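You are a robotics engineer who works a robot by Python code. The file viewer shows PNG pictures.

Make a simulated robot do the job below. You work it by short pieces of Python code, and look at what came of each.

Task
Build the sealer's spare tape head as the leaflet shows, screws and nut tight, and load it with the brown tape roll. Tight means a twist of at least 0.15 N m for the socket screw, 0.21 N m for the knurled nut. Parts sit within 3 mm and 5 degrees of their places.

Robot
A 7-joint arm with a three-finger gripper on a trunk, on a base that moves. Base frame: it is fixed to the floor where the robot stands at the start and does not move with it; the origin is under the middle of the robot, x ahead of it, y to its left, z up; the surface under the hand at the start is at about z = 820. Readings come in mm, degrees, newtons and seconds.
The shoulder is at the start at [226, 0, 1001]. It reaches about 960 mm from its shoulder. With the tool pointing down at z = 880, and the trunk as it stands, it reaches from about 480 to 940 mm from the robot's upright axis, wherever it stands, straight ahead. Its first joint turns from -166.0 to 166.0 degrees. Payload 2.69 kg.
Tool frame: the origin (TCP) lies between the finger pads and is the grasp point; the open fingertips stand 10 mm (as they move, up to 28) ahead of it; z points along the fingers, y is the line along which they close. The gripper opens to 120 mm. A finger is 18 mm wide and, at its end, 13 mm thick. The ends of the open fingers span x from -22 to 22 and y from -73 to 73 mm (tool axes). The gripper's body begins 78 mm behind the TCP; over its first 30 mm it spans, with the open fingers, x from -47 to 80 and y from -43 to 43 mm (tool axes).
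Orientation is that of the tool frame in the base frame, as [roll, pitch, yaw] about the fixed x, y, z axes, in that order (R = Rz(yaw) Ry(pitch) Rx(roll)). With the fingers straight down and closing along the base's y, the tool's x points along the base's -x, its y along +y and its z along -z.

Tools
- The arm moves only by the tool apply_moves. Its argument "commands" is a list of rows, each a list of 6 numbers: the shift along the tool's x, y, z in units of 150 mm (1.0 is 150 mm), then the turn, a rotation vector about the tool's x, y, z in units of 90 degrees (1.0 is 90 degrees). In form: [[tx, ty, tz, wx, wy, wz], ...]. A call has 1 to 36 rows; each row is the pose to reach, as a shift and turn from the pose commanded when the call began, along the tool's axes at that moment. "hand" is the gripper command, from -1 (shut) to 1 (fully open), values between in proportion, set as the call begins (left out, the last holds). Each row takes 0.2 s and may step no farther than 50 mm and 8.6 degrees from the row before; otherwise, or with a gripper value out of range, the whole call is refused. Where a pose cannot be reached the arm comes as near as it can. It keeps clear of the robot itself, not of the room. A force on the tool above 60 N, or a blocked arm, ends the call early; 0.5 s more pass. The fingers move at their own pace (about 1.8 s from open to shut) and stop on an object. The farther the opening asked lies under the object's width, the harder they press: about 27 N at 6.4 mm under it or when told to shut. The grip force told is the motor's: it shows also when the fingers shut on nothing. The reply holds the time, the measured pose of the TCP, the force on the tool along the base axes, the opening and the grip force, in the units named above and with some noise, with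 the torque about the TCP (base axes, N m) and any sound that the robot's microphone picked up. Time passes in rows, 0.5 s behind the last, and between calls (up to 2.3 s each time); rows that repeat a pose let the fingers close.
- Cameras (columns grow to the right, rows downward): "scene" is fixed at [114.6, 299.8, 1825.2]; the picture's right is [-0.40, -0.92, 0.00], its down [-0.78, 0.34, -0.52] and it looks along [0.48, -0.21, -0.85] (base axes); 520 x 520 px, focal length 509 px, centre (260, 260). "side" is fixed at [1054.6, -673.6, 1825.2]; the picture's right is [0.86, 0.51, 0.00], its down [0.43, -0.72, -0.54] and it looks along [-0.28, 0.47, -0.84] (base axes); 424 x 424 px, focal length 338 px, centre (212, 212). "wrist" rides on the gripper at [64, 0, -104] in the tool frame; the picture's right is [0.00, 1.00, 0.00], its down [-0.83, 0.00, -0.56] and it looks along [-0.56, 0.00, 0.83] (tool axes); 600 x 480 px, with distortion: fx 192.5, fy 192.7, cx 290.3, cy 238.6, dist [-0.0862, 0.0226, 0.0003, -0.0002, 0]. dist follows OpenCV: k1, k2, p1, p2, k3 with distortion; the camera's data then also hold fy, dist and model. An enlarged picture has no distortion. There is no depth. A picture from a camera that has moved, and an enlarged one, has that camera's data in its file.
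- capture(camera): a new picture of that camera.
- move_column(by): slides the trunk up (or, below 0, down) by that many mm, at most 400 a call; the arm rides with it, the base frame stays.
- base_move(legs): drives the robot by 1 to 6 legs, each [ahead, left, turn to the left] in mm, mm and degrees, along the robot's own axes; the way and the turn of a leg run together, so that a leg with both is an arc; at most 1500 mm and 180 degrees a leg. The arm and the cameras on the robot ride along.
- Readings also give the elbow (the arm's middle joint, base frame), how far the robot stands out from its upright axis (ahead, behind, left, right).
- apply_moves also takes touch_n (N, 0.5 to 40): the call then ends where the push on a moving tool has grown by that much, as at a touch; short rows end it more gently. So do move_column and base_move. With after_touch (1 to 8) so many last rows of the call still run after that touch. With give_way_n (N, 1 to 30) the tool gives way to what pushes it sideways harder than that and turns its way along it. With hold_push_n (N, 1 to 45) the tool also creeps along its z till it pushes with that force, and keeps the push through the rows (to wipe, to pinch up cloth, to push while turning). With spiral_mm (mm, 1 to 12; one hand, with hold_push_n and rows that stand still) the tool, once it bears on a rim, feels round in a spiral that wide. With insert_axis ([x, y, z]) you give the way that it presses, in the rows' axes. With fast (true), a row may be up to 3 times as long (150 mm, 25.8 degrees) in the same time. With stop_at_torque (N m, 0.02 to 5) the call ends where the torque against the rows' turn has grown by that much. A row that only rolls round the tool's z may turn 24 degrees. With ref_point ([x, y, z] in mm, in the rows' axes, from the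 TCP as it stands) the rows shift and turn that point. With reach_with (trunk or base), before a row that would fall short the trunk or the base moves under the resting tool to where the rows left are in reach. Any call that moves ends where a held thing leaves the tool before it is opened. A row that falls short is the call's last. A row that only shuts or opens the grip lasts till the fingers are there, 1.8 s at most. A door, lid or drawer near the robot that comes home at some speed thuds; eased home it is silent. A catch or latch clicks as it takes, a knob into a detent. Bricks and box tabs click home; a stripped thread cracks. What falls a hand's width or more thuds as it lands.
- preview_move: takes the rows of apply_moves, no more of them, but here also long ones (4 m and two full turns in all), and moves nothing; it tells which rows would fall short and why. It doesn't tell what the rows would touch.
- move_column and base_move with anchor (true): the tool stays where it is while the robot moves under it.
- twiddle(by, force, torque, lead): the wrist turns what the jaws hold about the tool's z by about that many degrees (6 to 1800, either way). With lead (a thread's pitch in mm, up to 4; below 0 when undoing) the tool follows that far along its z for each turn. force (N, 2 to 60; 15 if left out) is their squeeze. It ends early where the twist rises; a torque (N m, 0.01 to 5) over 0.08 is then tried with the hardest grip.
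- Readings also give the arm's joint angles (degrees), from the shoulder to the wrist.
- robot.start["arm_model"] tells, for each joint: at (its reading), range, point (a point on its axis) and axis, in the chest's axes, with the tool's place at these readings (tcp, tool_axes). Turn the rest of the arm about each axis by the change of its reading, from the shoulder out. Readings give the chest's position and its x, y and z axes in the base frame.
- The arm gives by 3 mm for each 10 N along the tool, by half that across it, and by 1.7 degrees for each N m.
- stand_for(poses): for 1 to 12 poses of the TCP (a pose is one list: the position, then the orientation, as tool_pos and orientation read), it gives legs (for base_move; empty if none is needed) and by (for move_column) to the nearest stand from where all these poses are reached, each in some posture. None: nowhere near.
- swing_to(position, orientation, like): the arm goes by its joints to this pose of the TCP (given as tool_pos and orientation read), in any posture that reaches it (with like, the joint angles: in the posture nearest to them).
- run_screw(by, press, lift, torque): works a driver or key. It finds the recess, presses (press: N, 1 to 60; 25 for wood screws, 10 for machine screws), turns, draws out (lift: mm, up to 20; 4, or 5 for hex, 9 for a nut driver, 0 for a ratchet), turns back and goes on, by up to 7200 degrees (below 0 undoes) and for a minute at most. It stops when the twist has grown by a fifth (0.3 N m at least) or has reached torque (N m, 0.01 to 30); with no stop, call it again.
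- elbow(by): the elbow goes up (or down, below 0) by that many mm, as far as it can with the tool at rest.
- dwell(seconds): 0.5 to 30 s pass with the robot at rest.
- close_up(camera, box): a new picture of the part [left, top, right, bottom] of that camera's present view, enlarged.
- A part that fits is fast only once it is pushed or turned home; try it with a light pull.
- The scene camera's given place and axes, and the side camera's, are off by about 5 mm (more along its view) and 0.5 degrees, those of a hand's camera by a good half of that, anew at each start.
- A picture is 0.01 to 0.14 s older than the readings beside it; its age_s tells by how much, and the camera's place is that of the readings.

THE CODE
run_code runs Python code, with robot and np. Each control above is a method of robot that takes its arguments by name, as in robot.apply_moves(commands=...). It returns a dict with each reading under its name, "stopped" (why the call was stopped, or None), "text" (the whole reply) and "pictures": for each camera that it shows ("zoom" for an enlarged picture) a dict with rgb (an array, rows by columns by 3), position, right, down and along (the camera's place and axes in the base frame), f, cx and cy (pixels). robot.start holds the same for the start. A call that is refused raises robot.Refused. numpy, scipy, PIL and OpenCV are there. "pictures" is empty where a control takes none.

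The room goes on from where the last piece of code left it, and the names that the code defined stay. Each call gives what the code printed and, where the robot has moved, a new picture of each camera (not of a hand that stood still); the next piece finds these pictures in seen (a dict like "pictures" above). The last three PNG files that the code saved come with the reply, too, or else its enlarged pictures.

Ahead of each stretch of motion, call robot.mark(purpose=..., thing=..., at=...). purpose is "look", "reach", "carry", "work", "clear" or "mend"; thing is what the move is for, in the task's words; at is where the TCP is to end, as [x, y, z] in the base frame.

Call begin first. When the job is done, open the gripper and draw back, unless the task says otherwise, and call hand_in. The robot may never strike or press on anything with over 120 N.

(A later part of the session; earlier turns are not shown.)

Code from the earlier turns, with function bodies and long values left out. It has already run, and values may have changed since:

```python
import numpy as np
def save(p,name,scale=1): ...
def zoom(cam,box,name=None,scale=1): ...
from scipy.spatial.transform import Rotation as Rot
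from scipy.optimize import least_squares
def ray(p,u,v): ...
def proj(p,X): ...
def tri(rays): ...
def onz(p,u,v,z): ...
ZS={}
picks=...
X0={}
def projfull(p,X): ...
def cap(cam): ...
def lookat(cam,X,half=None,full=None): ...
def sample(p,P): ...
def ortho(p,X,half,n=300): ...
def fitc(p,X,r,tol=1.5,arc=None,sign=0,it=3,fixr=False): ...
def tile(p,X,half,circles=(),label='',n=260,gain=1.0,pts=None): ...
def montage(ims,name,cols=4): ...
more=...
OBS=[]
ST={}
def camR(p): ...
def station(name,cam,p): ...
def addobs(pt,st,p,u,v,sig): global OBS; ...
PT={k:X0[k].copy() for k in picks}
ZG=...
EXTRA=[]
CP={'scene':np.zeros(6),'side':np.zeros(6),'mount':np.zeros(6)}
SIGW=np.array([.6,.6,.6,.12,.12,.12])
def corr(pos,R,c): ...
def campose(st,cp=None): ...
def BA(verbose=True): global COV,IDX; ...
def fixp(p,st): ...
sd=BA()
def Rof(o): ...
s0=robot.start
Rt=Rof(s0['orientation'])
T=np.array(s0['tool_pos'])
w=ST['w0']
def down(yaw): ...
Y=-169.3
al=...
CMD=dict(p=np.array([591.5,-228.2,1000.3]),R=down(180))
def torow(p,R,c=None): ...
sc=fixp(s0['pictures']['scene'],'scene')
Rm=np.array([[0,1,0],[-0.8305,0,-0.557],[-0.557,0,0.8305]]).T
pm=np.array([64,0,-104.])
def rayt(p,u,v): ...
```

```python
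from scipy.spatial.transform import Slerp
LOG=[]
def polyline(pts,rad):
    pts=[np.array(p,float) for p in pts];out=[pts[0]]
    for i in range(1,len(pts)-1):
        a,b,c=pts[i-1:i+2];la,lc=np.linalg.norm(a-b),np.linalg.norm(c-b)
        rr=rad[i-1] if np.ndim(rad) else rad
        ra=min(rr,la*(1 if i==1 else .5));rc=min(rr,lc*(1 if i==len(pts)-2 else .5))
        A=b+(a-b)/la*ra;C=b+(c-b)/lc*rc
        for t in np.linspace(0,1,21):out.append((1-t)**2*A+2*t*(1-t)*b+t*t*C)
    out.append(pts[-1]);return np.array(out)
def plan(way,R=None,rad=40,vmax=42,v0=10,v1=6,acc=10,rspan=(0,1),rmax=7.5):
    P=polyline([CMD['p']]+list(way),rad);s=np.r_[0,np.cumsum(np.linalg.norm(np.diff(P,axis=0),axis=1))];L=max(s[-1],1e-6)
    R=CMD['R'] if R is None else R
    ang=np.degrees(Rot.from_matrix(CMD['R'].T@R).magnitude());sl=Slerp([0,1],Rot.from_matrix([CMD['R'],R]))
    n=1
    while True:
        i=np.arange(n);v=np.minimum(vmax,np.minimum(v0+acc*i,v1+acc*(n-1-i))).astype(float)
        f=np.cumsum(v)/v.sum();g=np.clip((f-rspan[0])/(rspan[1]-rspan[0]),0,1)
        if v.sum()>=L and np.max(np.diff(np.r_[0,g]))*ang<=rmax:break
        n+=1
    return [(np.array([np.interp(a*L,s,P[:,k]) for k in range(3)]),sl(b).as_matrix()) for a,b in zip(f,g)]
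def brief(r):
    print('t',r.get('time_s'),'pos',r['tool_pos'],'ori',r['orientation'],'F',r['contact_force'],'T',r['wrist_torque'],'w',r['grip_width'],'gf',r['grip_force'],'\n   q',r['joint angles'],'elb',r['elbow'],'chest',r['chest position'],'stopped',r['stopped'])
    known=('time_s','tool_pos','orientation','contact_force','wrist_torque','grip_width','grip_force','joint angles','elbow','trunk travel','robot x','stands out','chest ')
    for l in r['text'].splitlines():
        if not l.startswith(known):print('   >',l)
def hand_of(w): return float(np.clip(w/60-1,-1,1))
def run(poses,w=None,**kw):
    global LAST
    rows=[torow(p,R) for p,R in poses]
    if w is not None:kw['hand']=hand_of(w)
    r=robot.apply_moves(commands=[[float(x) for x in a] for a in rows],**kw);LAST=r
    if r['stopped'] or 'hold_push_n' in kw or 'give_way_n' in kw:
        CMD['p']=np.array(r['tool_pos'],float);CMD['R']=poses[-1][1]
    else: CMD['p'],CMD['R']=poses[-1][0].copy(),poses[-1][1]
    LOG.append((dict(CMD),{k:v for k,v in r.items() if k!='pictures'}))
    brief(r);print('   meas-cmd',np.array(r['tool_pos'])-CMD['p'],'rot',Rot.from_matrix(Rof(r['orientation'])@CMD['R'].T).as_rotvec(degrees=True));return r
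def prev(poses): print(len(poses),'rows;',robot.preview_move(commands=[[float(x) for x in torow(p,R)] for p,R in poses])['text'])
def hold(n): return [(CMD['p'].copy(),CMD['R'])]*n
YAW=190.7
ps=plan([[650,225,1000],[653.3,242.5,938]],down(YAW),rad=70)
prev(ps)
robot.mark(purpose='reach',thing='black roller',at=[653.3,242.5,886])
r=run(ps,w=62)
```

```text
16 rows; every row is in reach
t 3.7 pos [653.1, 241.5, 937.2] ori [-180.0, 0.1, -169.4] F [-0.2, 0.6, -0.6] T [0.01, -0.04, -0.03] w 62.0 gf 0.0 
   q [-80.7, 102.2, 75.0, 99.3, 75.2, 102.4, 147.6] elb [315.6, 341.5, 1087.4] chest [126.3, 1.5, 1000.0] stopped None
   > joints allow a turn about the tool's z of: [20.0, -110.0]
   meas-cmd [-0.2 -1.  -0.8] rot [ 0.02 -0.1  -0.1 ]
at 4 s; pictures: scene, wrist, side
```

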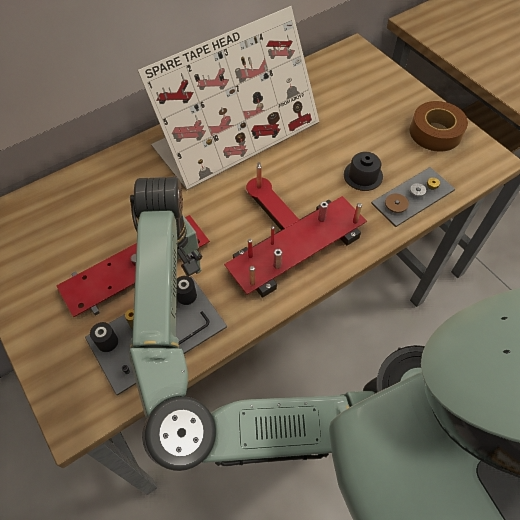

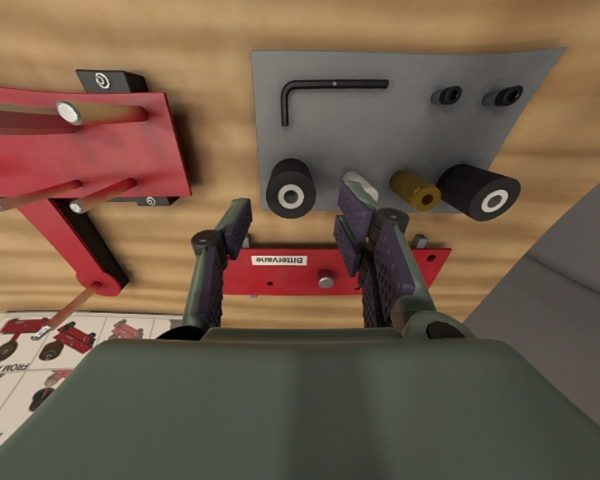

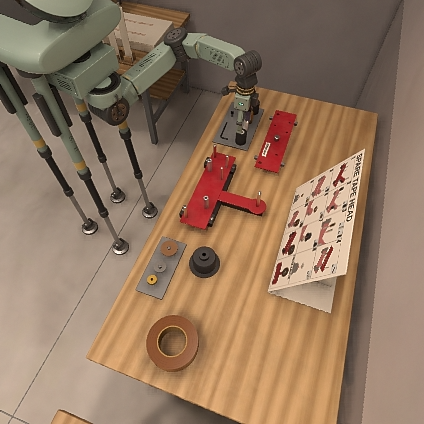

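```python
PT['nut']=np.array([698.5,-427.,846.]);PT['tape']=np.array([857,-549,868.])
FE={'R1':(11,-1),'R2':(11,-1),'B':(5.3,0),'W':(4.3,1),'S1':(6.2,0),'S2':(6.2,0),'knob':(9.3,0),'cP1':(6.6,1),'cP4':(6.6,1),'cP2':(5.6,1),'cP3':(4.6,1),'cH1':(4.6,1),'cH2':(4.6,1),
 'P1':(4.5,0),'P4':(4.5,0),'P2':(3.5,0),'P3':(2.6,0),'H1':(4,1),'H2':(4,1),'SP':(3.4,0),'hub':(6.3,1),'fw':(26,0),'sw':(18,0),'nut':(14,0),'tape':(41,0)}
CAND={}
def meas(names,st,cam,tol=2.0,off=None,n=200,gain=1.0):
    full=fixp(cap(cam),st);ims=[]
    for k in names:
        r,sg=FE[k];half=max(r*1.5,r+6);X=PT[k]+(0 if off is None else np.asarray(off))
        p=fixp(lookat(cam,X,half,full),st)
        C,rr,e,Q=fitc(p,X,r,tol=tol,sign=sg)
        u,v=proj(p,C);CAND[(k,st)]=(p,u,v,C,rr,e)
        ims.append(tile(p,X,half,[(C,rr)],f'{k} {st} r{rr:.2f} e{e:.2f}\n d {C[0]-PT[k][0]:.2f} {C[1]-PT[k][1]:.2f}',n=n,gain=gain))
    return ims
def accept(names,st,sig=0.15):
    for k in names:
        p,u,v,C,rr,e=CAND[(k,st)];d=(C-p['position'])@p['along']
        addobs(k,st,p,u,v,max(sig/d,0.25/p['f']))
def newst(name):
    p=cap('wrist');station(name,'wrist',p);CP[name]=np.zeros(6);ST[name]['read']=LOG[-1][1];ST[name]['cmd']=dict(CMD)
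    Rt=Rof(LAST['orientation']);print(name,'cam in tool',Rt.T@(p['position']-np.array(LAST['tool_pos'])),Rot.from_matrix(Rm.T@Rt.T@ST[name]['R']).as_rotvec(degrees=True))
newst('w1')
montage(meas(['R1','R2','S1','S2','cP1','cP2','P1','P2','P3','P4','H1','H2','SP','hub','fw','sw','nut','tape'],'scene','scene'),'a.png',6)
montage(meas([k for k in FE],'side','side'),'b.png',6)
montage(meas(['R1','R2','B','S1','S2','knob','cP1','cP3','cH2','P1','P2','SP'],'w1','wrist',tol=3),'c.png',6)
```

```text
w1 cam in tool [  62.77   -0.94 -103.01] [ 0.11  0.11 -0.2 ]
at 4 s; pictures: a.png, b.png, c.png
```

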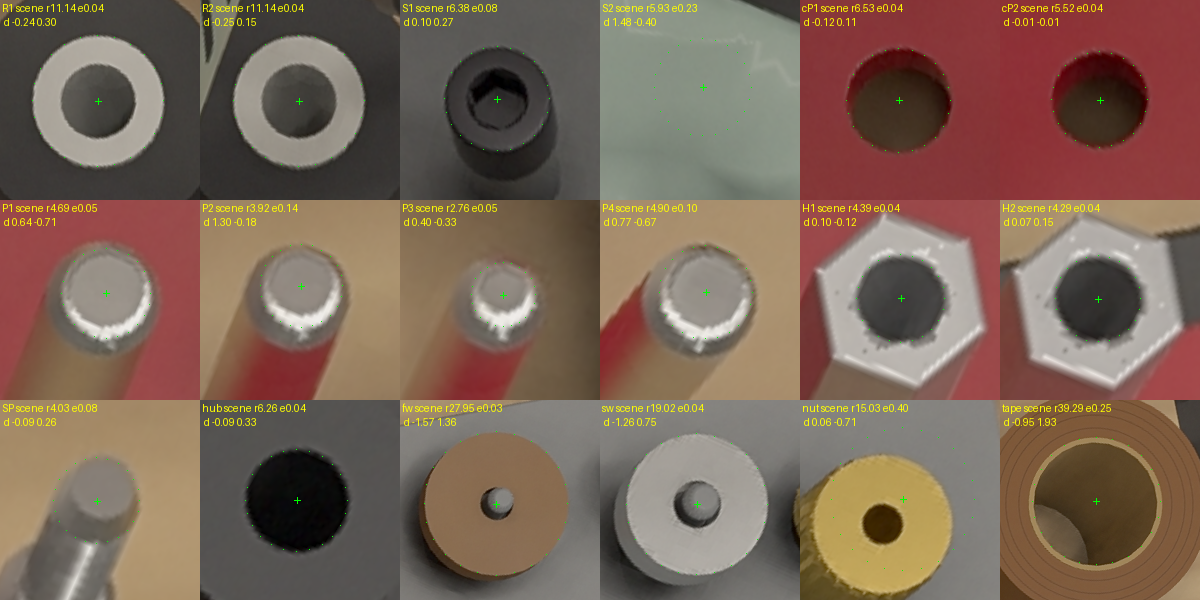

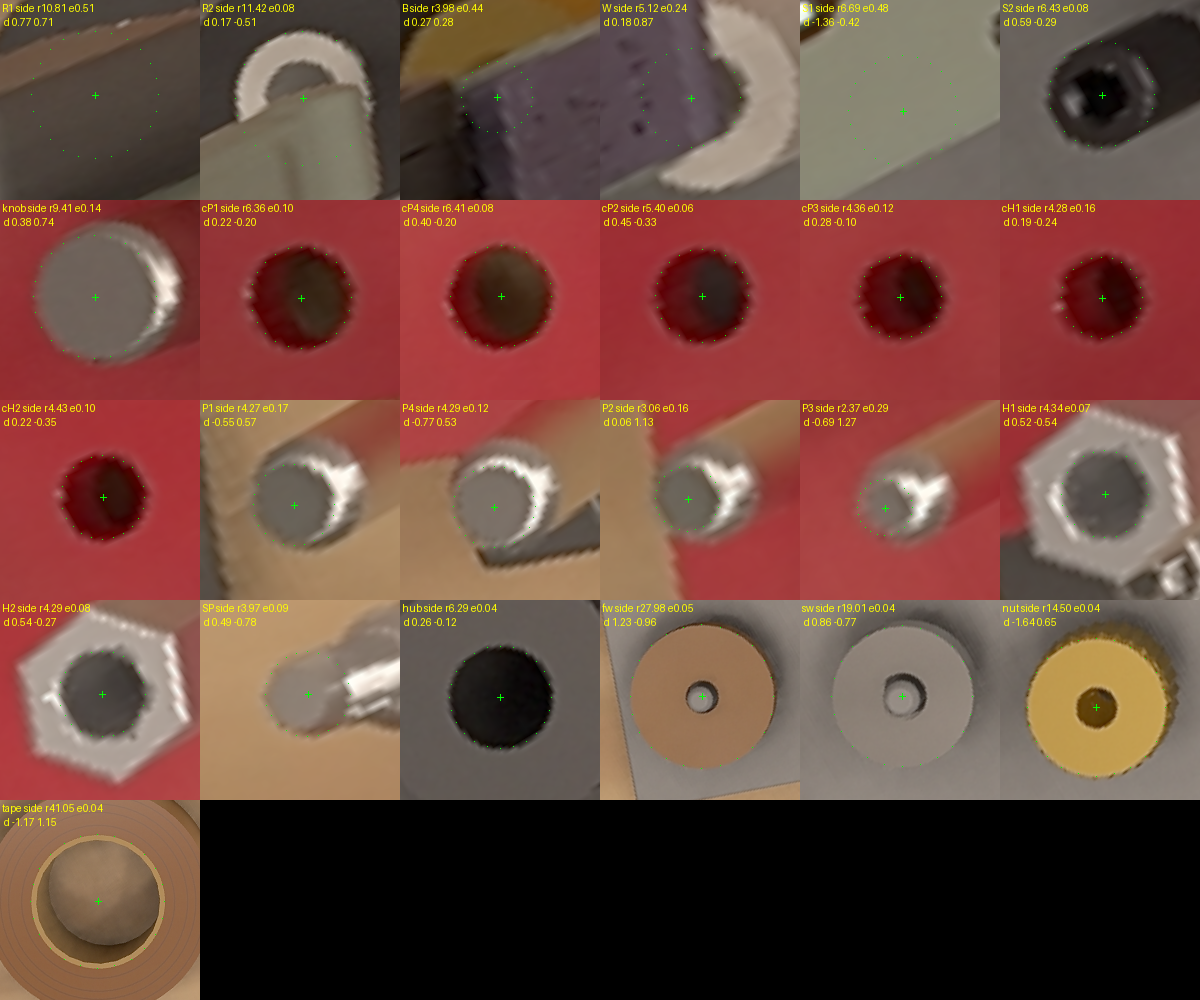

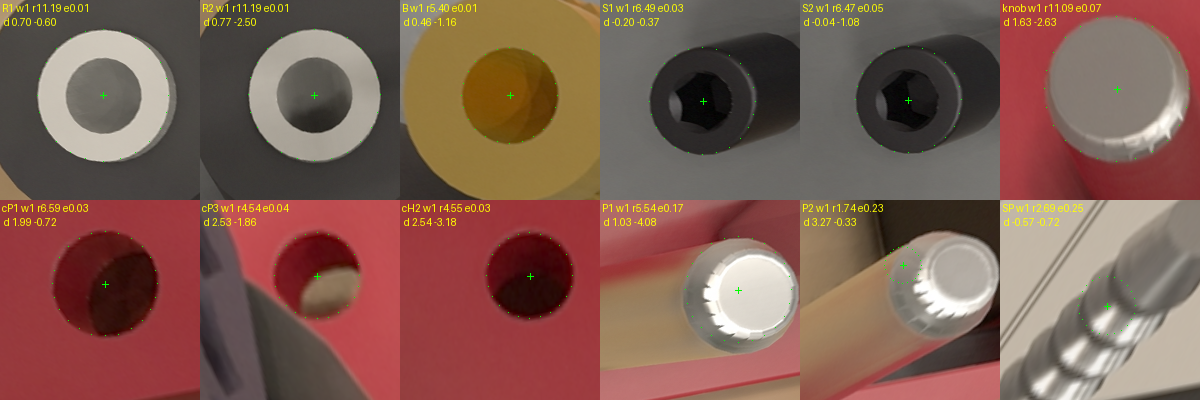

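```python
OBS=[o for o in OBS if o[0] not in('fw','sw','knob','P1','P2','P3','P4','SP')]
accept(['R1','R2','S1','cP1','cP2','H1','H2','hub','fw','sw'],'scene',0.12)
accept(['cP1','cP4','cP2','cP3','cH1','cH2','H1','H2','hub','fw','sw','nut','tape'],'side',0.25)
accept(['R1','R2','B','S1','S2','cP1','cP3','cH2'],'w1',0.1)
def meas_old(names,zs,st,tol=2.0,n=200):
    ims=[];p=fixp(ZS[zs][0],st)
    for k in names:
        r,sg=FE[k];half=max(r*1.5,r+6);X=PT[k]
        C,rr,e,Q=fitc(p,X,r,tol=tol,sign=sg);u,v=proj(p,C);CAND[(k,st)]=(p,u,v,C,rr,e)
        ims.append(tile(p,X,half,[(C,rr)],f'{k} {st} r{rr:.2f} e{e:.2f}\n d {C[0]-PT[k][0]:.2f} {C[1]-PT[k][1]:.2f}',n=n))
    return ims
FE.update(fw=(28,0),sw=(19,0),nut=(14.5,0),R1=(11.15,-1),R2=(11.15,-1),S1=(6.45,0),S2=(6.45,0),H1=(4.3,1),H2=(4.3,1))
PT['nut']=np.array([696,-425.,842.])
ims=meas_old(['B','W','S2'],'sc_tray','scene',1)+meas_old(['cP3','cP4','cH1','cH2'],'sc_cov','scene',1)+meas_old(['R1','R2','B','W'],'si_tray','side',1)+meas_old(['hub','fw'],'w_a','w0')+meas_old(['H2'],'w_b','w0')+meas_old(['H1','cP4','cH2','cP3'],'w_c','w0')
ims+=meas(['nut','tape'],'scene','scene',tol=3)
montage(ims,'a.png',6)
```

```text
at 4 s; pictures: a.png
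```

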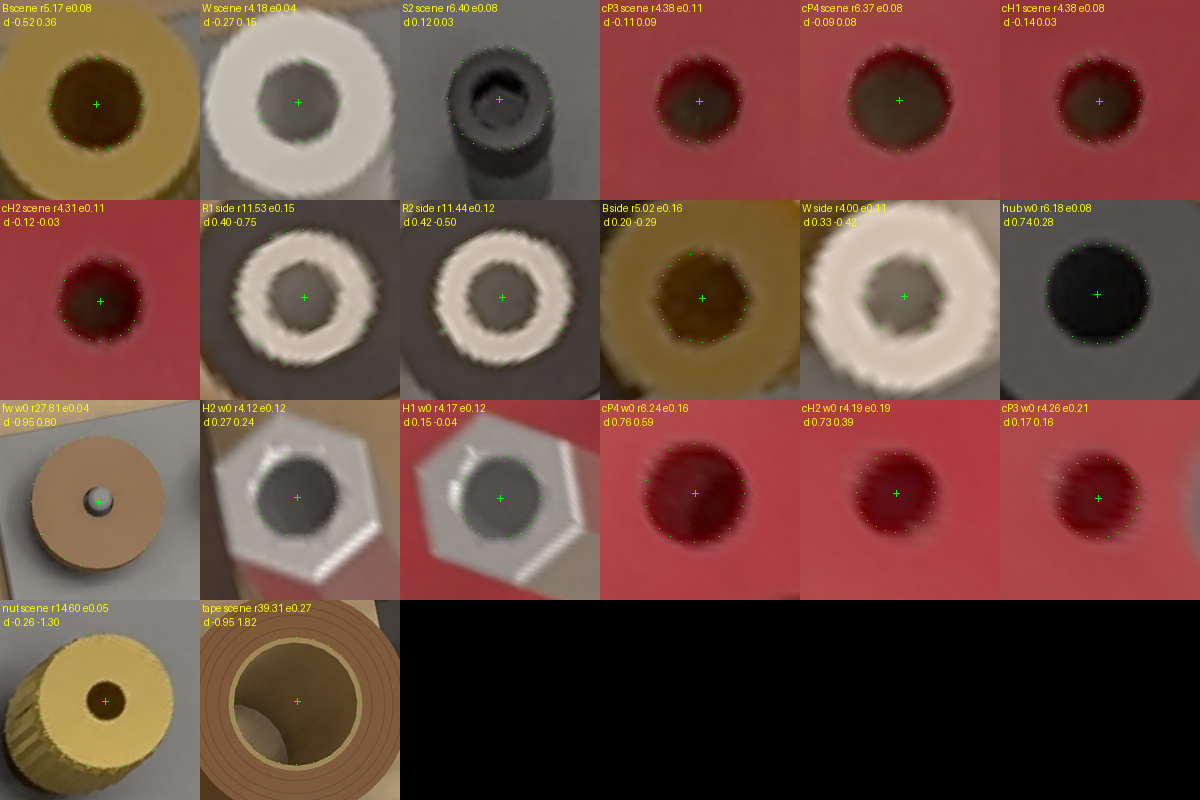

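```python
accept(['B','W','S2','cP3','cP4','cH1','cH2','nut'],'scene',0.2)
accept(['R1','R2','B','W'],'side',0.35)
accept(['hub','fw','H2','H1','cP4','cH2','cP3'],'w0',0.25)
ZG[1]=['R1','R2'];ZG.append(['B','W'])
sd=BA()
for k in sd:print(k,PT[k],sd[k])
ZS['w1_f1']=(zoom('wrist',[190,185,290,265],'a.png',2),2)
ZS['w1_f2']=(zoom('wrist',[305,172,405,252],'b.png',2),2)
zoom('wrist',[0,60,200,220],'c.png',2);ZS['w1_p']=(zoom('wrist',[0,60,200,220]),2)
```

```text
cost 10.1 n 85
scene [ 0.64  3.63  6.04  0.16 -0.13  0.38] sd [2.17 2.5  2.78 0.12 0.1  0.09]
side [ 1.53 -2.93  3.99  0.14 -0.04  0.22] sd [2.74 2.59 3.24 0.07 0.11 0.11]
mount [-1.62  1.62 -0.67 -0.1   0.01 -0.01] sd [1.93 1.99 2.73 0.13 0.11 0.11]
w0 [-0.16  0.3  -0.43 -0.03 -0.01  0.06] sd [0.58 0.54 0.51 0.09 0.09 0.08]
w1 [ 0.06 -0.21  0.41  0.    0.01 -0.06] sd [0.58 0.54 0.52 0.09 0.09 0.08]
R1 [619.38 426.55 884.03] [2.42 2.23 2.69]
R2 [654.06 239.84 884.02] [2.39 2.08 2.69]
B [631.6  360.65 884.04] [2.41 2.16 2.7 ]
W [641.81 305.66 884.05] [2.41 2.13 2.7 ]
S1 [541.67 406.97 851.99] [2.38 2.17 2.73]
S2 [550.77 357.82 851.98] [2.37 2.12 2.73]
cP1 [720.71 455.58 839.85] [2.55 2.36 2.74]
cP2 [786.03 432.14 839.83] [2.63 2.38 2.74]
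cP3 [796.89 373.13 839.82] [2.62 2.32 2.74]
cH1 [738.28 387.71 839.83] [2.55 2.3  2.74]
cH2 [811.81 238.7  839.83] [2.58 2.23 2.74]
cP4 [773.54 170.63 839.82] [2.53 2.15 2.74]
cc1 [701.76 476.82 839.83] [2.61 2.43 2.74]
cc2 [791.18 493.84 839.83] [2.73 2.54 2.74]
cc3 [853.55 160.65 839.83] [2.68 2.31 2.74]
cc4 [763.3  143.43 839.82] [2.58 2.22 2.74]
H2 [ 704.93 -116.48  907.84] [2.41 2.04 2.65]
fc4 [ 656.79 -210.88  851.27] [2.46 2.09 2.71]
fc3 [ 746.44 -194.41  851.27] [2.57 2.16 2.71]
fw [ 679.67 -309.01  843.79] [2.5  2.13 2.73]
sw [ 692.41 -377.8   844.85] [2.55 2.19 2.75]
hub [ 801.51 -289.77  887.82] [2.57 2.2  2.7 ]
bolt [ 639.14 -164.26  849.43] [2.44 2.07 2.76]
tray_c1 [506.06 439.15 829.29] [2.46 2.28 2.88]
tray_c2 [552.83 186.62 829.28] [2.42 2.09 2.88]
tray2_c [ 629.17 -277.88  828.5 ] [2.49 2.12 2.89]
H1 [631.65  32.34 907.85] [2.32 1.98 2.65]
fc1 [595.13 121.79 851.28] [2.37 2.06 2.71]
fc2 [684.08 138.63 851.26] [2.46 2.12 2.71]
bolt1 [595.47  70.88 849.42] [2.38 2.16 2.76]
bolt3 [ 743.41 -145.02  849.42] [2.58 2.16 2.76]
nut [ 695.48 -424.83  845.78] [2.57 2.23 2.76]
tape [ 854.5  -546.43  868.85] [ 40.61  25.03 194.26]
at 4 s; pictures: a.png, b.png, c.png
```

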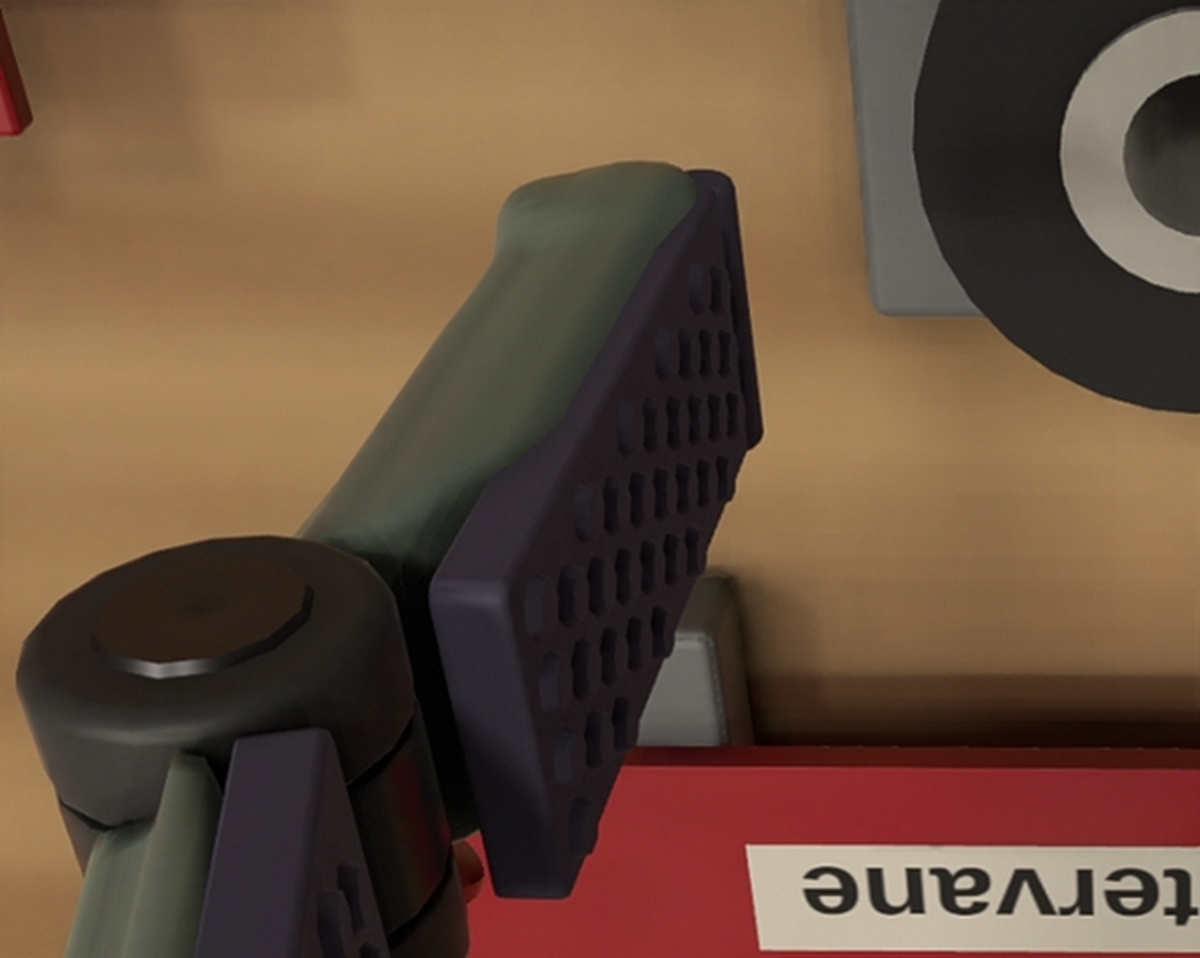

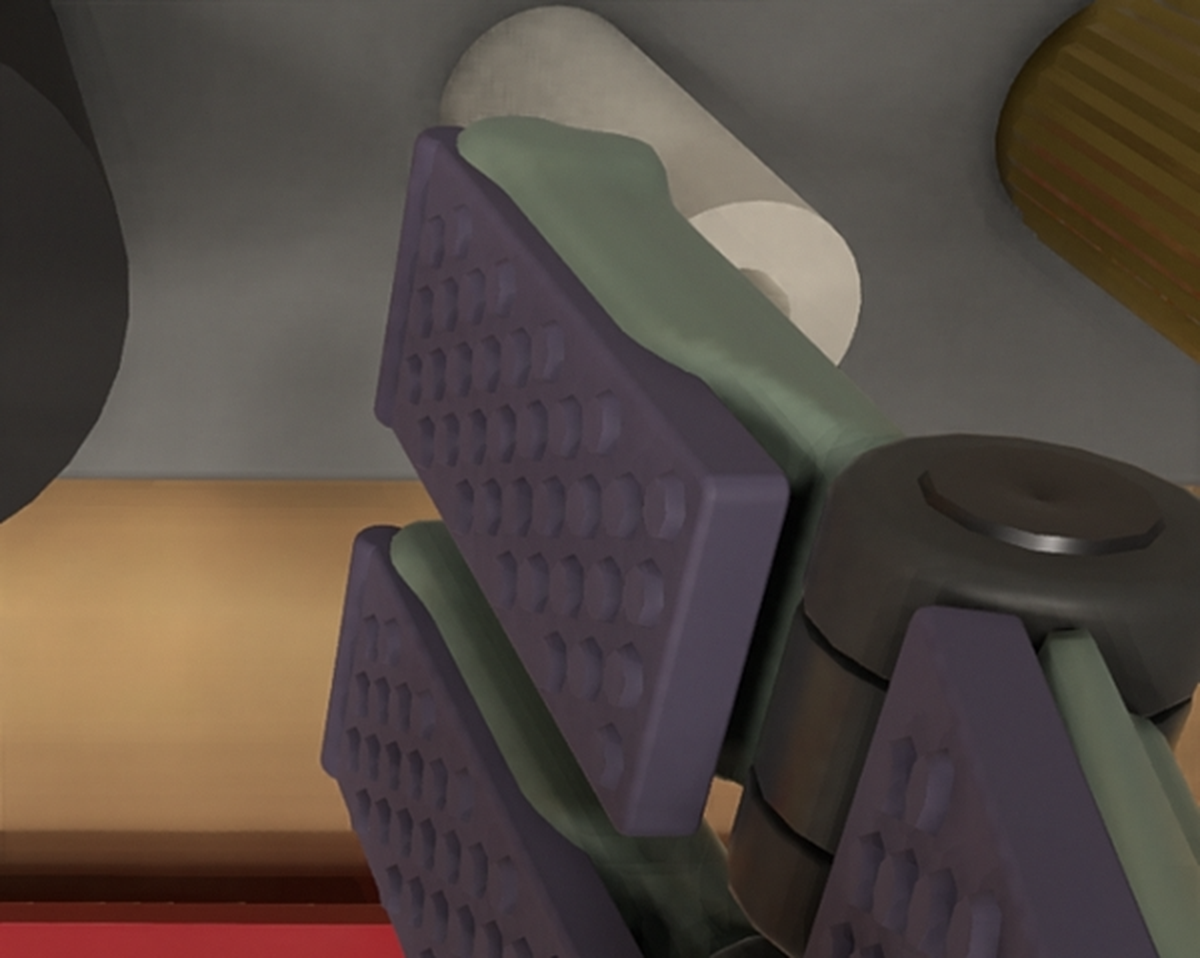

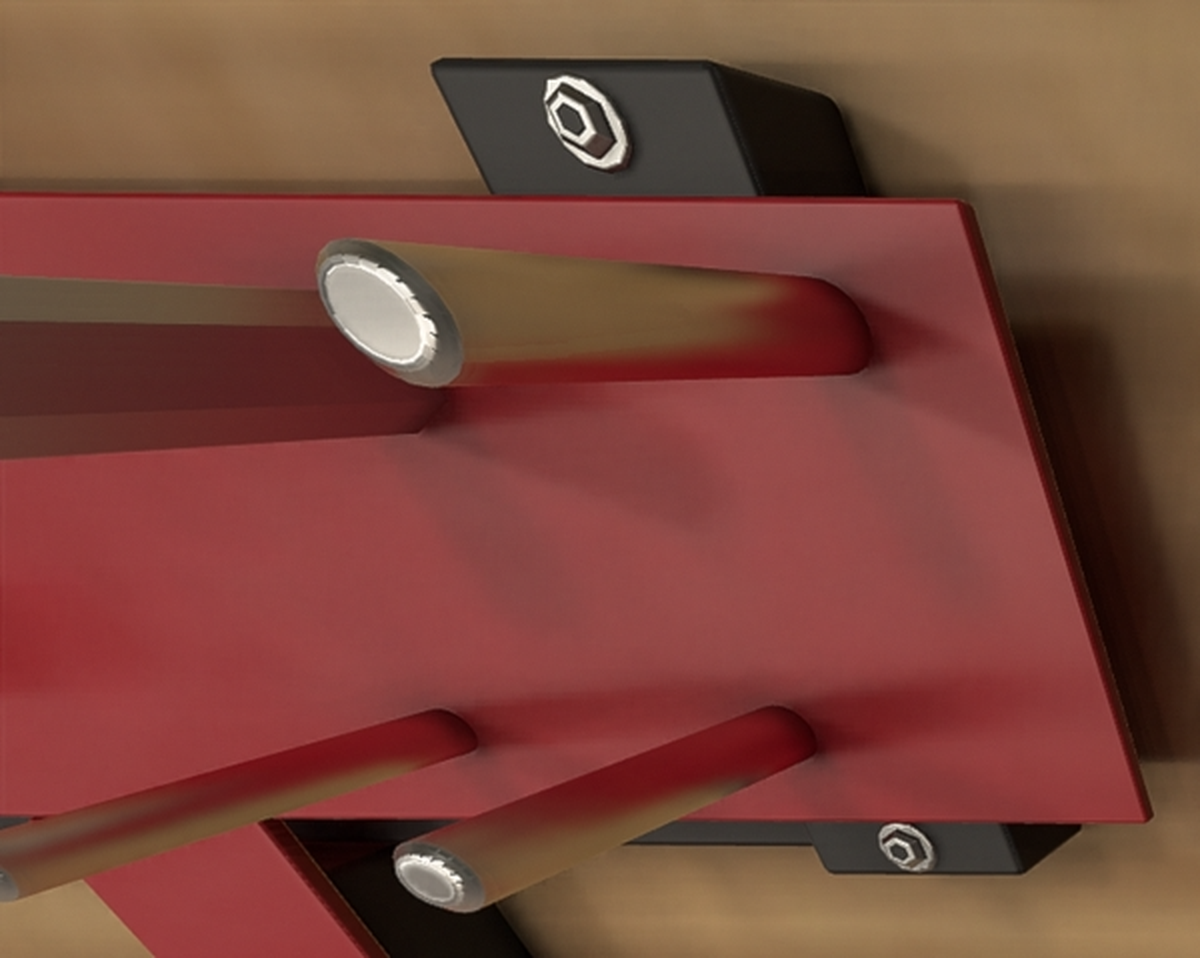

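```python
FO=[(120.1,'w_f1',515,230,9,-1),(120.1,'w_f1',590,515,-9,-1),(120.1,'w_f2',499,152,22,1),(120.1,'w_f2',404,453,4,1),(120.1,'w_f2',367,564,-4,1),(120.1,'w_f2',291,810,-22,1),
(62,'w1_f1',734,172,9,-1),(62,'w1_f1',764,440,-9,-1),(62,'w1_f2',417,130,22,1),(62,'w1_f2',373,420,4,1),(62,'w1_f2',355,530,-4,1),(62,'w1_f2',320,770,-22,1)]
def fres(x):
    pos=x[:3];R=Rm@Rot.from_rotvec(np.radians(x[3:6])).as_matrix();r=[]
    for w,n,u,v,fx,s in FO:
        p=ZS[n][0];X=np.array([fx+x[8]*(1 if fx in(9,22,-4) else -1),s*(w/2+x[6]),10 if w>100 else x[7]]);q=R.T@(X-pos)
        r+=[(p['cx']+p['f']*q[0]/q[2]-u/2)/1.5,(p['cy']+p['f']*q[1]/q[2]-v/2)/1.5]
    return np.r_[r,(x[3:6]-[0,0.1,-0.25])/0.2,(x[:3]-pm)/3]
s=least_squares(fres,np.r_[pm,0,0,0,0,25,0]);print(s.x,np.sqrt(np.diag(np.linalg.inv(s.jac.T@s.jac))));print(s.fun)
for st,rd in [('w0',s0),('w1',LAST)]:
    pos,R=campose(st);Rt=Rof(rd['orientation']);print(st,Rt.T@(pos-np.array(rd['tool_pos'])),Rot.from_matrix(Rm.T@Rt.T@R).as_rotvec(degrees=True))
```

```text
[  61.04   -2.86 -101.98    0.09    0.08   -0.31    0.2    26.41    0.21] [0.38 0.48 0.45 0.18 0.18 0.06 0.17 0.28 0.07]
[-0.66  0.57  0.49 -0.78  0.2  -0.09 -0.37  0.66  0.2   0.56 -0.13 -0.97 -0.14  0.16  0.36  0.41  0.1  -0.64 -0.18  0.5   0.3  -0.04 -0.2  -0.43
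  0.43 -0.11 -0.28 -0.99 -0.95  0.67]
w0 [  62.79   -3.47 -104.77] [-0.16  0.13 -0.25]
w1 [  61.74   -2.48 -104.01] [ 0.02  0.13 -0.27]
at 4 s; pictures: none, as the robot has not moved
```

```python
M0=s.x[:6].copy();CP['M']=np.zeros(6);ST['w0']['read']={k:v for k,v in s0.items() if k!='pictures'}
ST['w0']['cmd']=dict(p=np.array([591.5,-228.2,1000.3]),R=down(180))
def mountT(cp=None):
    m=M0+(cp or CP)['M'];return m[:3],Rm@Rot.from_rotvec(np.radians(m[3:])).as_matrix()
def toolpose(st,cp=None):
    pos,R=campose(st,cp);mp,mR=mountT(cp);Rt=R@mR.T;return pos-Rt@mp,Rt
def ex_read(pt,cp):
    r=[]
    for st,s_ in ST.items():
        if s_['cam']=='wrist':
            T,Rt=toolpose(st,cp);rd=s_['read']
            r+=list((T-np.array(rd['tool_pos']))/0.6)+list(Rot.from_matrix(Rt@Rof(rd['orientation']).T).as_rotvec(degrees=True)/0.12)
    return np.array(r)
EXTRA[:]=[ex_read]
def ex_pattern(pt,cp):
    a=np.array([pt['c'+k][:2] for k in PAT]);b=np.array([pt[k][:2] for k in PAT]);a=a-a.mean(0);b=b-b.mean(0)
    th=np.arctan2((a[:,0]*b[:,1]-a[:,1]*b[:,0]).sum(),(a*b).sum());c,s_=np.cos(th),np.sin(th)
    return ((a@np.array([[c,s_],[-s_,c]])-b)/0.1).ravel()
PAT=['P1','P2','P3','P4','H1','H2']
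for k in ['P1','P2','P3','P4']:PT[k][2]=916
p=ZS['w1_p'][0]
addobs('P1','w1',p,373/2,309/2,1/p['f']);addobs('P2','w1',p,427/2,879/2,1/p['f']);addobs('fc1','w1',p,962/2,203/2,1.5/p['f']);addobs('fc2','w1',p,1146/2,822/2,1.5/p['f'])
# pin tips in the scene and side patches, read off the rectified tiles
def addtile(k,st,dx,dy,Xc,sig):
    p=CAND[(k,st)][0];X=np.array(Xc)+[dx,dy,0];u,v=proj(p,X);addobs(k,st,p,u,v,sig/((X-p['position'])@p['along']))
for k in ['P1','P2','P3','P4']:
    for st,sg in (('scene',0.5),('side',0.5)):
        p,u,v,C,rr,e=CAND[(k,st)];addobs(k,st,p,u,v,sg/1200)
EXTRA.append(ex_pattern)
PT['SP']=np.array([855,-22,936.]);p=ZS['sc_m'][0];addobs('SP','scene',p,443/2,92/2,1/p['f']);p=ZS['si_fr'][0];addobs('SP','side',p,833/2.4,521/2.4,1/p['f'])
sd=BA()
for k in sd:print(k,PT[k],sd[k])
for st in['w0','w1']:
    T,Rt=toolpose(st);print(st,T,T-ST[st]['cmd']['p'],Rot.from_matrix(Rt@ST[st]['cmd']['R'].T).as_rotvec(degrees=True))
T,Rt=toolpose('w1');print('R2 in tool',Rt.T@(PT['R2']-T))
```

```text
cost 15.5 n 99
scene [ 0.16  4.03  9.33  0.16 -0.12  0.37] sd [1.38 1.72 1.45 0.09 0.07 0.06]
side [ 2.61 -1.53  6.78  0.15 -0.06  0.21] sd [1.9  1.54 1.94 0.07 0.09 0.08]
mount [-1.58  1.26  1.75 -0.06  0.02 -0.03] sd [0.79 0.8  0.82 0.11 0.09 0.1 ]
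w0 [ 0.08  0.41 -0.29 -0.01  0.    0.07] sd [0.51 0.49 0.47 0.09 0.08 0.08]
w1 [-0.17 -0.34  0.34 -0.    0.   -0.07] sd [0.51 0.49 0.47 0.09 0.09 0.08]
M [ 0.06 -0.02 -0.13 -0.07  0.04  0.02] sd [0.58 0.57 0.58 0.09 0.08 0.08]
R1 [620.11 426.28 881.84] [0.88 0.94 0.81]
R2 [654.83 239.76 881.82] [0.81 0.79 0.82]
B [632.35 360.46 881.84] [0.85 0.89 0.83]
W [642.56 305.51 881.84] [0.85 0.85 0.83]
S1 [542.47 406.69 849.87] [0.87 0.91 0.82]
S2 [551.56 357.6  849.86] [0.84 0.86 0.83]
cP1 [721.3  455.28 837.64] [0.95 1.01 0.87]
cP2 [786.61 431.9  837.61] [0.99 1.01 0.88]
cP3 [797.45 372.96 837.59] [0.97 0.95 0.88]
cH1 [739.1  387.43 837.61] [0.94 0.94 0.87]
cH2 [812.41 238.66 837.62] [0.93 0.87 0.87]
cP4 [774.16 170.65 837.6 ] [0.89 0.82 0.86]
cc1 [702.42 476.52 837.62] [1.12 1.17 0.87]
cc2 [791.74 493.54 837.62] [1.19 1.23 0.87]
cc3 [854.14 160.67 837.61] [1.12 1.05 0.87]
cc4 [763.98 143.45 837.61] [1.06 1.01 0.87]
P4 [ 667.52 -184.26  913.86] [0.87 0.79 0.78]
H2 [ 705.74 -116.24  905.6 ] [0.84 0.76 0.77]
fc4 [ 657.63 -210.56  849.17] [0.96 0.88 0.83]
fc3 [ 747.16 -194.08  849.17] [1.05 0.92 0.83]
fw [ 680.53 -308.6   841.6 ] [0.95 0.87 0.86]
sw [ 693.27 -377.33  842.65] [1.   0.93 0.87]
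hub [ 802.26 -289.35  885.55] [0.99 0.89 0.84]
SP [855.5  -22.18 933.51] [1.13 1.   1.2 ]
bolt [ 640.   -163.98  847.25] [0.94 0.86 0.98]
tray_c1 [506.91 438.84 827.13] [1.04 1.09 1.13]
tray_c2 [553.69 186.56 827.12] [0.99 0.95 1.13]
tray2_c [ 630.06 -277.51  826.33] [1.   0.92 1.23]
P1 [614.52 100.33 913.86] [0.77 0.75 0.78]
H1 [632.43  32.47 905.63] [0.77 0.73 0.77]
P2 [679.86  76.99 913.85] [0.8  0.76 0.78]
P3 [690.73  18.07 913.86] [0.82 0.76 0.78]
fc1 [596.01 121.92 849.18] [0.82 0.8  0.82]
fc2 [684.98 138.56 849.17] [0.89 0.85 0.83]
bolt1 [596.31  71.02 847.24] [0.88 1.06 0.98]
bolt3 [ 744.15 -144.75  847.24] [1.07 0.95 0.98]
nut [ 696.35 -424.32  843.59] [1.04 0.98 0.9 ]
tape [ 855.69 -546.03  868.65] [ 40.57  24.92 194.26]
w0 [ 590.94 -227.44  999.91] [-0.56  0.76 -0.39] [ 0.04 -0.01 -0.  ]
w1 [653.25 241.75 936.82] [-0.05 -0.75 -1.18] [ 0.01 -0.06 -0.09]
R2 in tool [-1.13 -2.26 55.  ]
at 4 s; pictures: none, as the robot has not moved
```

```python
def toward(st,target):
    T,Rt=toolpose(st);return CMD['p']+(np.asarray(target,float)-T)
g=toward('w1',[PT['R2'][0],PT['R2'][1],885.5])
r=run(plan([[g[0],g[1],g[2]+25],g],rad=15))
r=run(hold(1),w=30)
newst('w2')
zoom('wrist',[215,160,375,288],'a.png',2)
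```

```text
t 4.9 pos [655.2, 242.0, 886.1] ori [-180.0, 0.0, -169.4] F [-0.5, -0.1, -1.1] T [0.0, 0.01, 0.02] w 62.0 gf 0.0 
   q [-81.2, 98.5, 79.1, 102.3, 79.3, 98.7, 146.7] elb [312.9, 345.8, 1057.8] chest [126.4, 1.5, 1000.0] stopped None
   > joints allow a turn about the tool's z of: [20.0, -180.0]
   meas-cmd [ 0.32  1.5  -0.58] rot [-0.  -0.  -0.1]
t 5.7 pos [654.9, 241.8, 886.2] ori [-179.9, 0.1, -169.4] F [1.8, -0.4, 0.6] T [-0.04, -0.09, -0.03] w 43.3 gf 25.1 
   q [-81.3, 98.4, 79.0, 102.4, 79.3, 98.6, 146.7] elb [315.6, 344.5, 1064.6] chest [126.4, 1.5, 1000.0] stopped None
   > mean force: [0.2, -0.42, 0.28]
   > joints allow a turn about the tool's z of: [20.0, -180.0]
   meas-cmd [ 0.02  1.3  -0.48] rot [-0.08 -0.12 -0.1 ]
w2 cam in tool [  64.09   -2.19 -102.01] [ 0.08  0.18 -0.25]
at 6 s; pictures: scene, wrist, side, a.png
```

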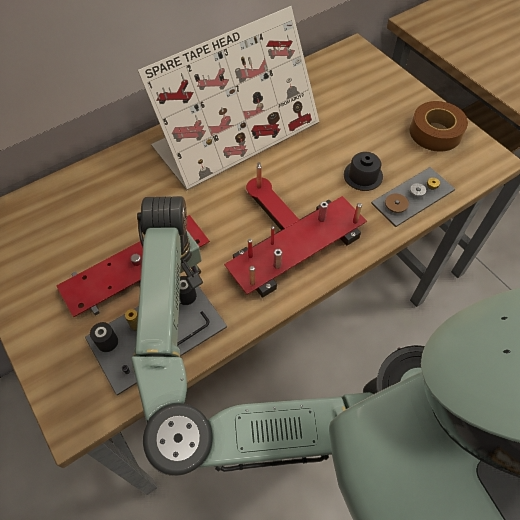

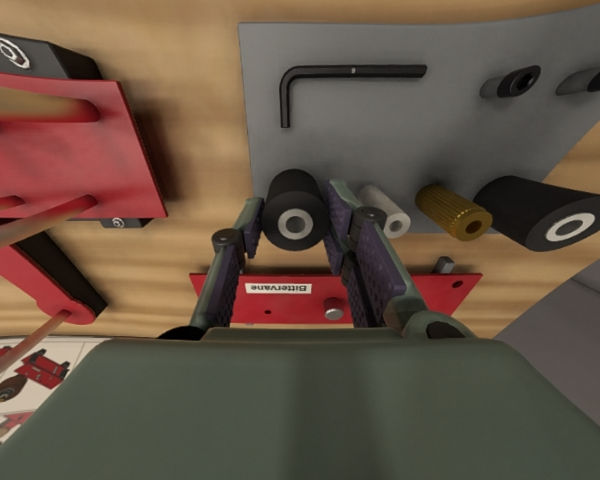

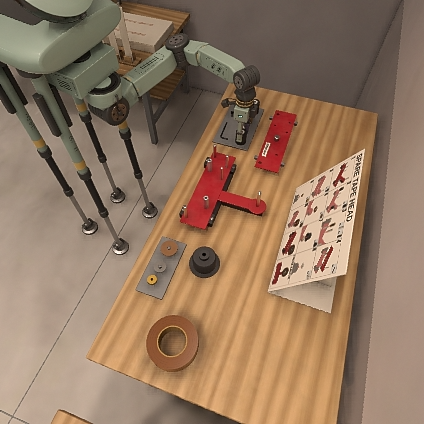

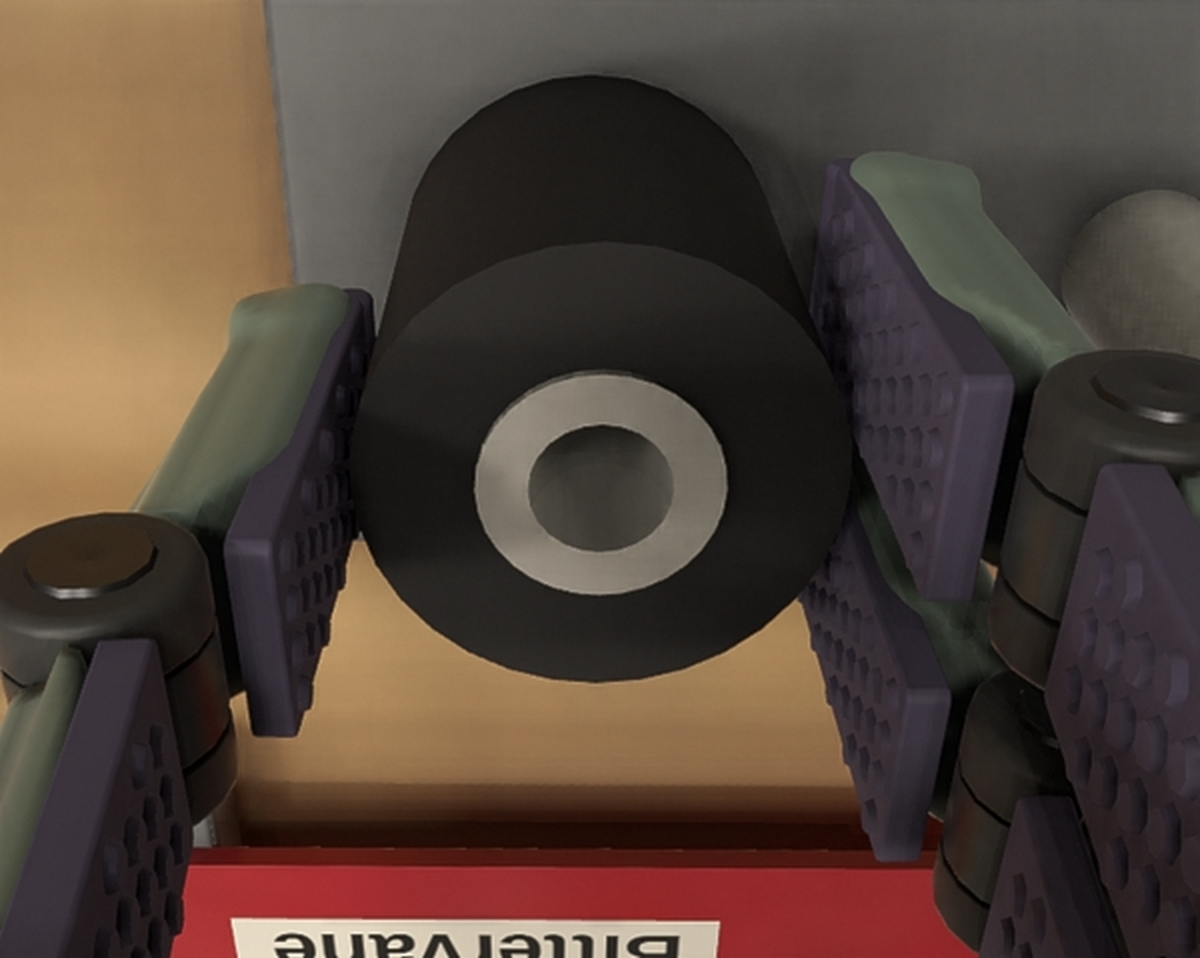

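```python
PT['W']=PT['W'].copy()
ims=meas(['R1','B','cP1','cP3','cH2','S2'],'w2','wrist',tol=3)
accept(['R1','B','cP1','cH2'],'w2',0.12)
def tcam(p):
    mp,mR=mountT();q=dict(p);q.update(position=mp,right=mR[:,0],down=mR[:,1],along=mR[:,2]);return q
def held(X,r,sign=0,tol=2.0,arc=None,fixr=False,label='',n=300,gain=1.0,half=None):
    full=tcam(cap('wrist'));half=half or max(r*1.4,r+5)
    p=tcam(lookat('wrist',X,half,full));C,rr,e,Q=fitc(p,X,r,tol=tol,sign=sign,arc=arc,fixr=fixr)
    mp=p['position'];Cs=mp+(C-mp)*r/rr
    print(label,'centre on plane',C,'r',round(rr,3),'e',round(e,3),'-> with r',r,':',Cs)
    o=ortho(p,X,half,n)[:,::-1]
    im=tile(p,X,half,[(C,rr)],label,n=n,gain=gain)
    return Cs,C,im
sd=BA()
T,Rt=toolpose('w2');print(T,T-CMD['p'],Rot.from_matrix(Rt@CMD['R'].T).as_rotvec(degrees=True),'R2 was in tool',Rt.T@(PT['R2']-T))
a=held([0,0,4.3],11.17,-1,label='ring');b=held([0,0,5.3],22,0,label='rubber');c=held([0,0,58.3],22,0,arc=(-55,55),fixr=True,label='bottom',gain=1.5)
montage(ims,'a.png',6);montage([a[2],b[2],c[2]],'b.png',3)
```

```text
cost 17.8 n 103
scene [ 0.07  3.99  8.47  0.15 -0.14  0.35] sd [1.33 1.68 1.31 0.09 0.07 0.06]
side [ 3.1  -1.55  6.12  0.15 -0.07  0.19] sd [1.85 1.52 1.84 0.07 0.08 0.08]
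mount [-1.34  1.62  1.7  -0.07  0.01 -0.03] sd [0.73 0.73 0.75 0.1  0.08 0.08]
w1 [ 0.04 -0.61  0.38  0.01  0.03 -0.09] sd [0.41 0.39 0.37 0.08 0.07 0.07]
M [ 0.09 -0.05 -0.11 -0.08  0.05  0.02] sd [0.58 0.57 0.58 0.08 0.07 0.07]
w2 [-0.08  0.5  -0.06 -0.03 -0.05  0.03] sd [0.41 0.4  0.38 0.08 0.08 0.07]
[654.8  241.12 885.96] [-0.09  0.61 -0.72] [-0.04 -0.13 -0.12] R2 was in tool [ 0.12 -0.84  4.21]
ring centre on plane [0.3  0.54 4.3 ] r 11.026 e 0.004 -> with r 11.17 : [-0.49  0.59  5.69]
rubber centre on plane [0.34 0.57 5.3 ] r 21.923 e 0.035 -> with r 22 : [0.13 0.58 5.68]
bottom centre on plane [ 0.1  0.3 58.3] r 22 e 0.002 -> with r 22 : [ 0.1  0.3 58.3]
at 6 s; pictures: a.png, b.png
```

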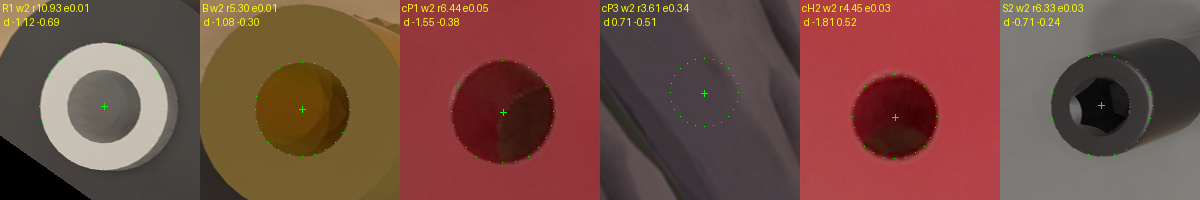

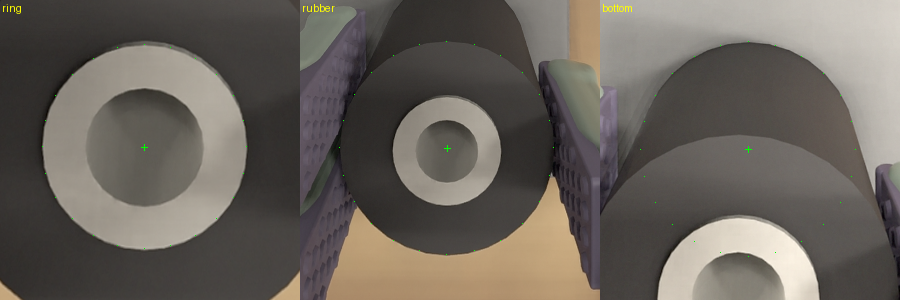

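```python
FE['R1']=(11.0,-1);FE['R2']=(11.0,-1)
c=CMD['p'].copy();P=PT['P4']
ps=plan([[c[0],c[1],1003],[P[0],P[1],1003],[P[0],P[1]-0.5,981]],rad=[45,22])
prev(ps)
robot.mark(purpose='carry',thing='black roller',at=[P[0],P[1],908.5])
r=run(ps)
newst('w3')
montage(meas(['H2','H1','hub','fw','sw','nut'],'w3','wrist',tol=3),'a.png',6)
a=held([0,0,4.3],11.0,-1,label='ring');c=held([0,0,58.3],22,0,arc=(-55,55),fixr=True,label='bottom',gain=1.5)
zoom('wrist',[215,110,375,238],'b.png',2)
```

```text
17 rows; every row is in reach
t 9.5 pos [666.8, -185.8, 981.2] ori [-179.9, 0.0, -169.4] F [0.0, 0.2, -0.8] T [-0.03, -0.03, 0.02] w 43.3 gf 27.2 
   q [-31.0, 112.6, 76.8, 98.2, 65.5, 98.8, 97.6] elb [527.6, 140.7, 1148.3] chest [126.3, 1.5, 1000.3] stopped None
   > joints allow a turn about the tool's z of: [80.0, -270.0]
   meas-cmd [-0.89 -1.24  0.2 ] rot [-0.1  -0.02 -0.1 ]
w3 cam in tool [  63.06   -1.19 -102.  ] [ 0.04  0.16 -0.17]
ring centre on plane [0.28 0.59 4.3 ] r 11.019 e 0.004 -> with r 11.0 : [0.39 0.58 4.12]
bottom centre on plane [ 0.08  0.31 58.3 ] r 22 e 0.011 -> with r 22 : [ 0.08  0.31 58.3 ]
at 9 s; pictures: scene, wrist, side, a.png, b.png
```

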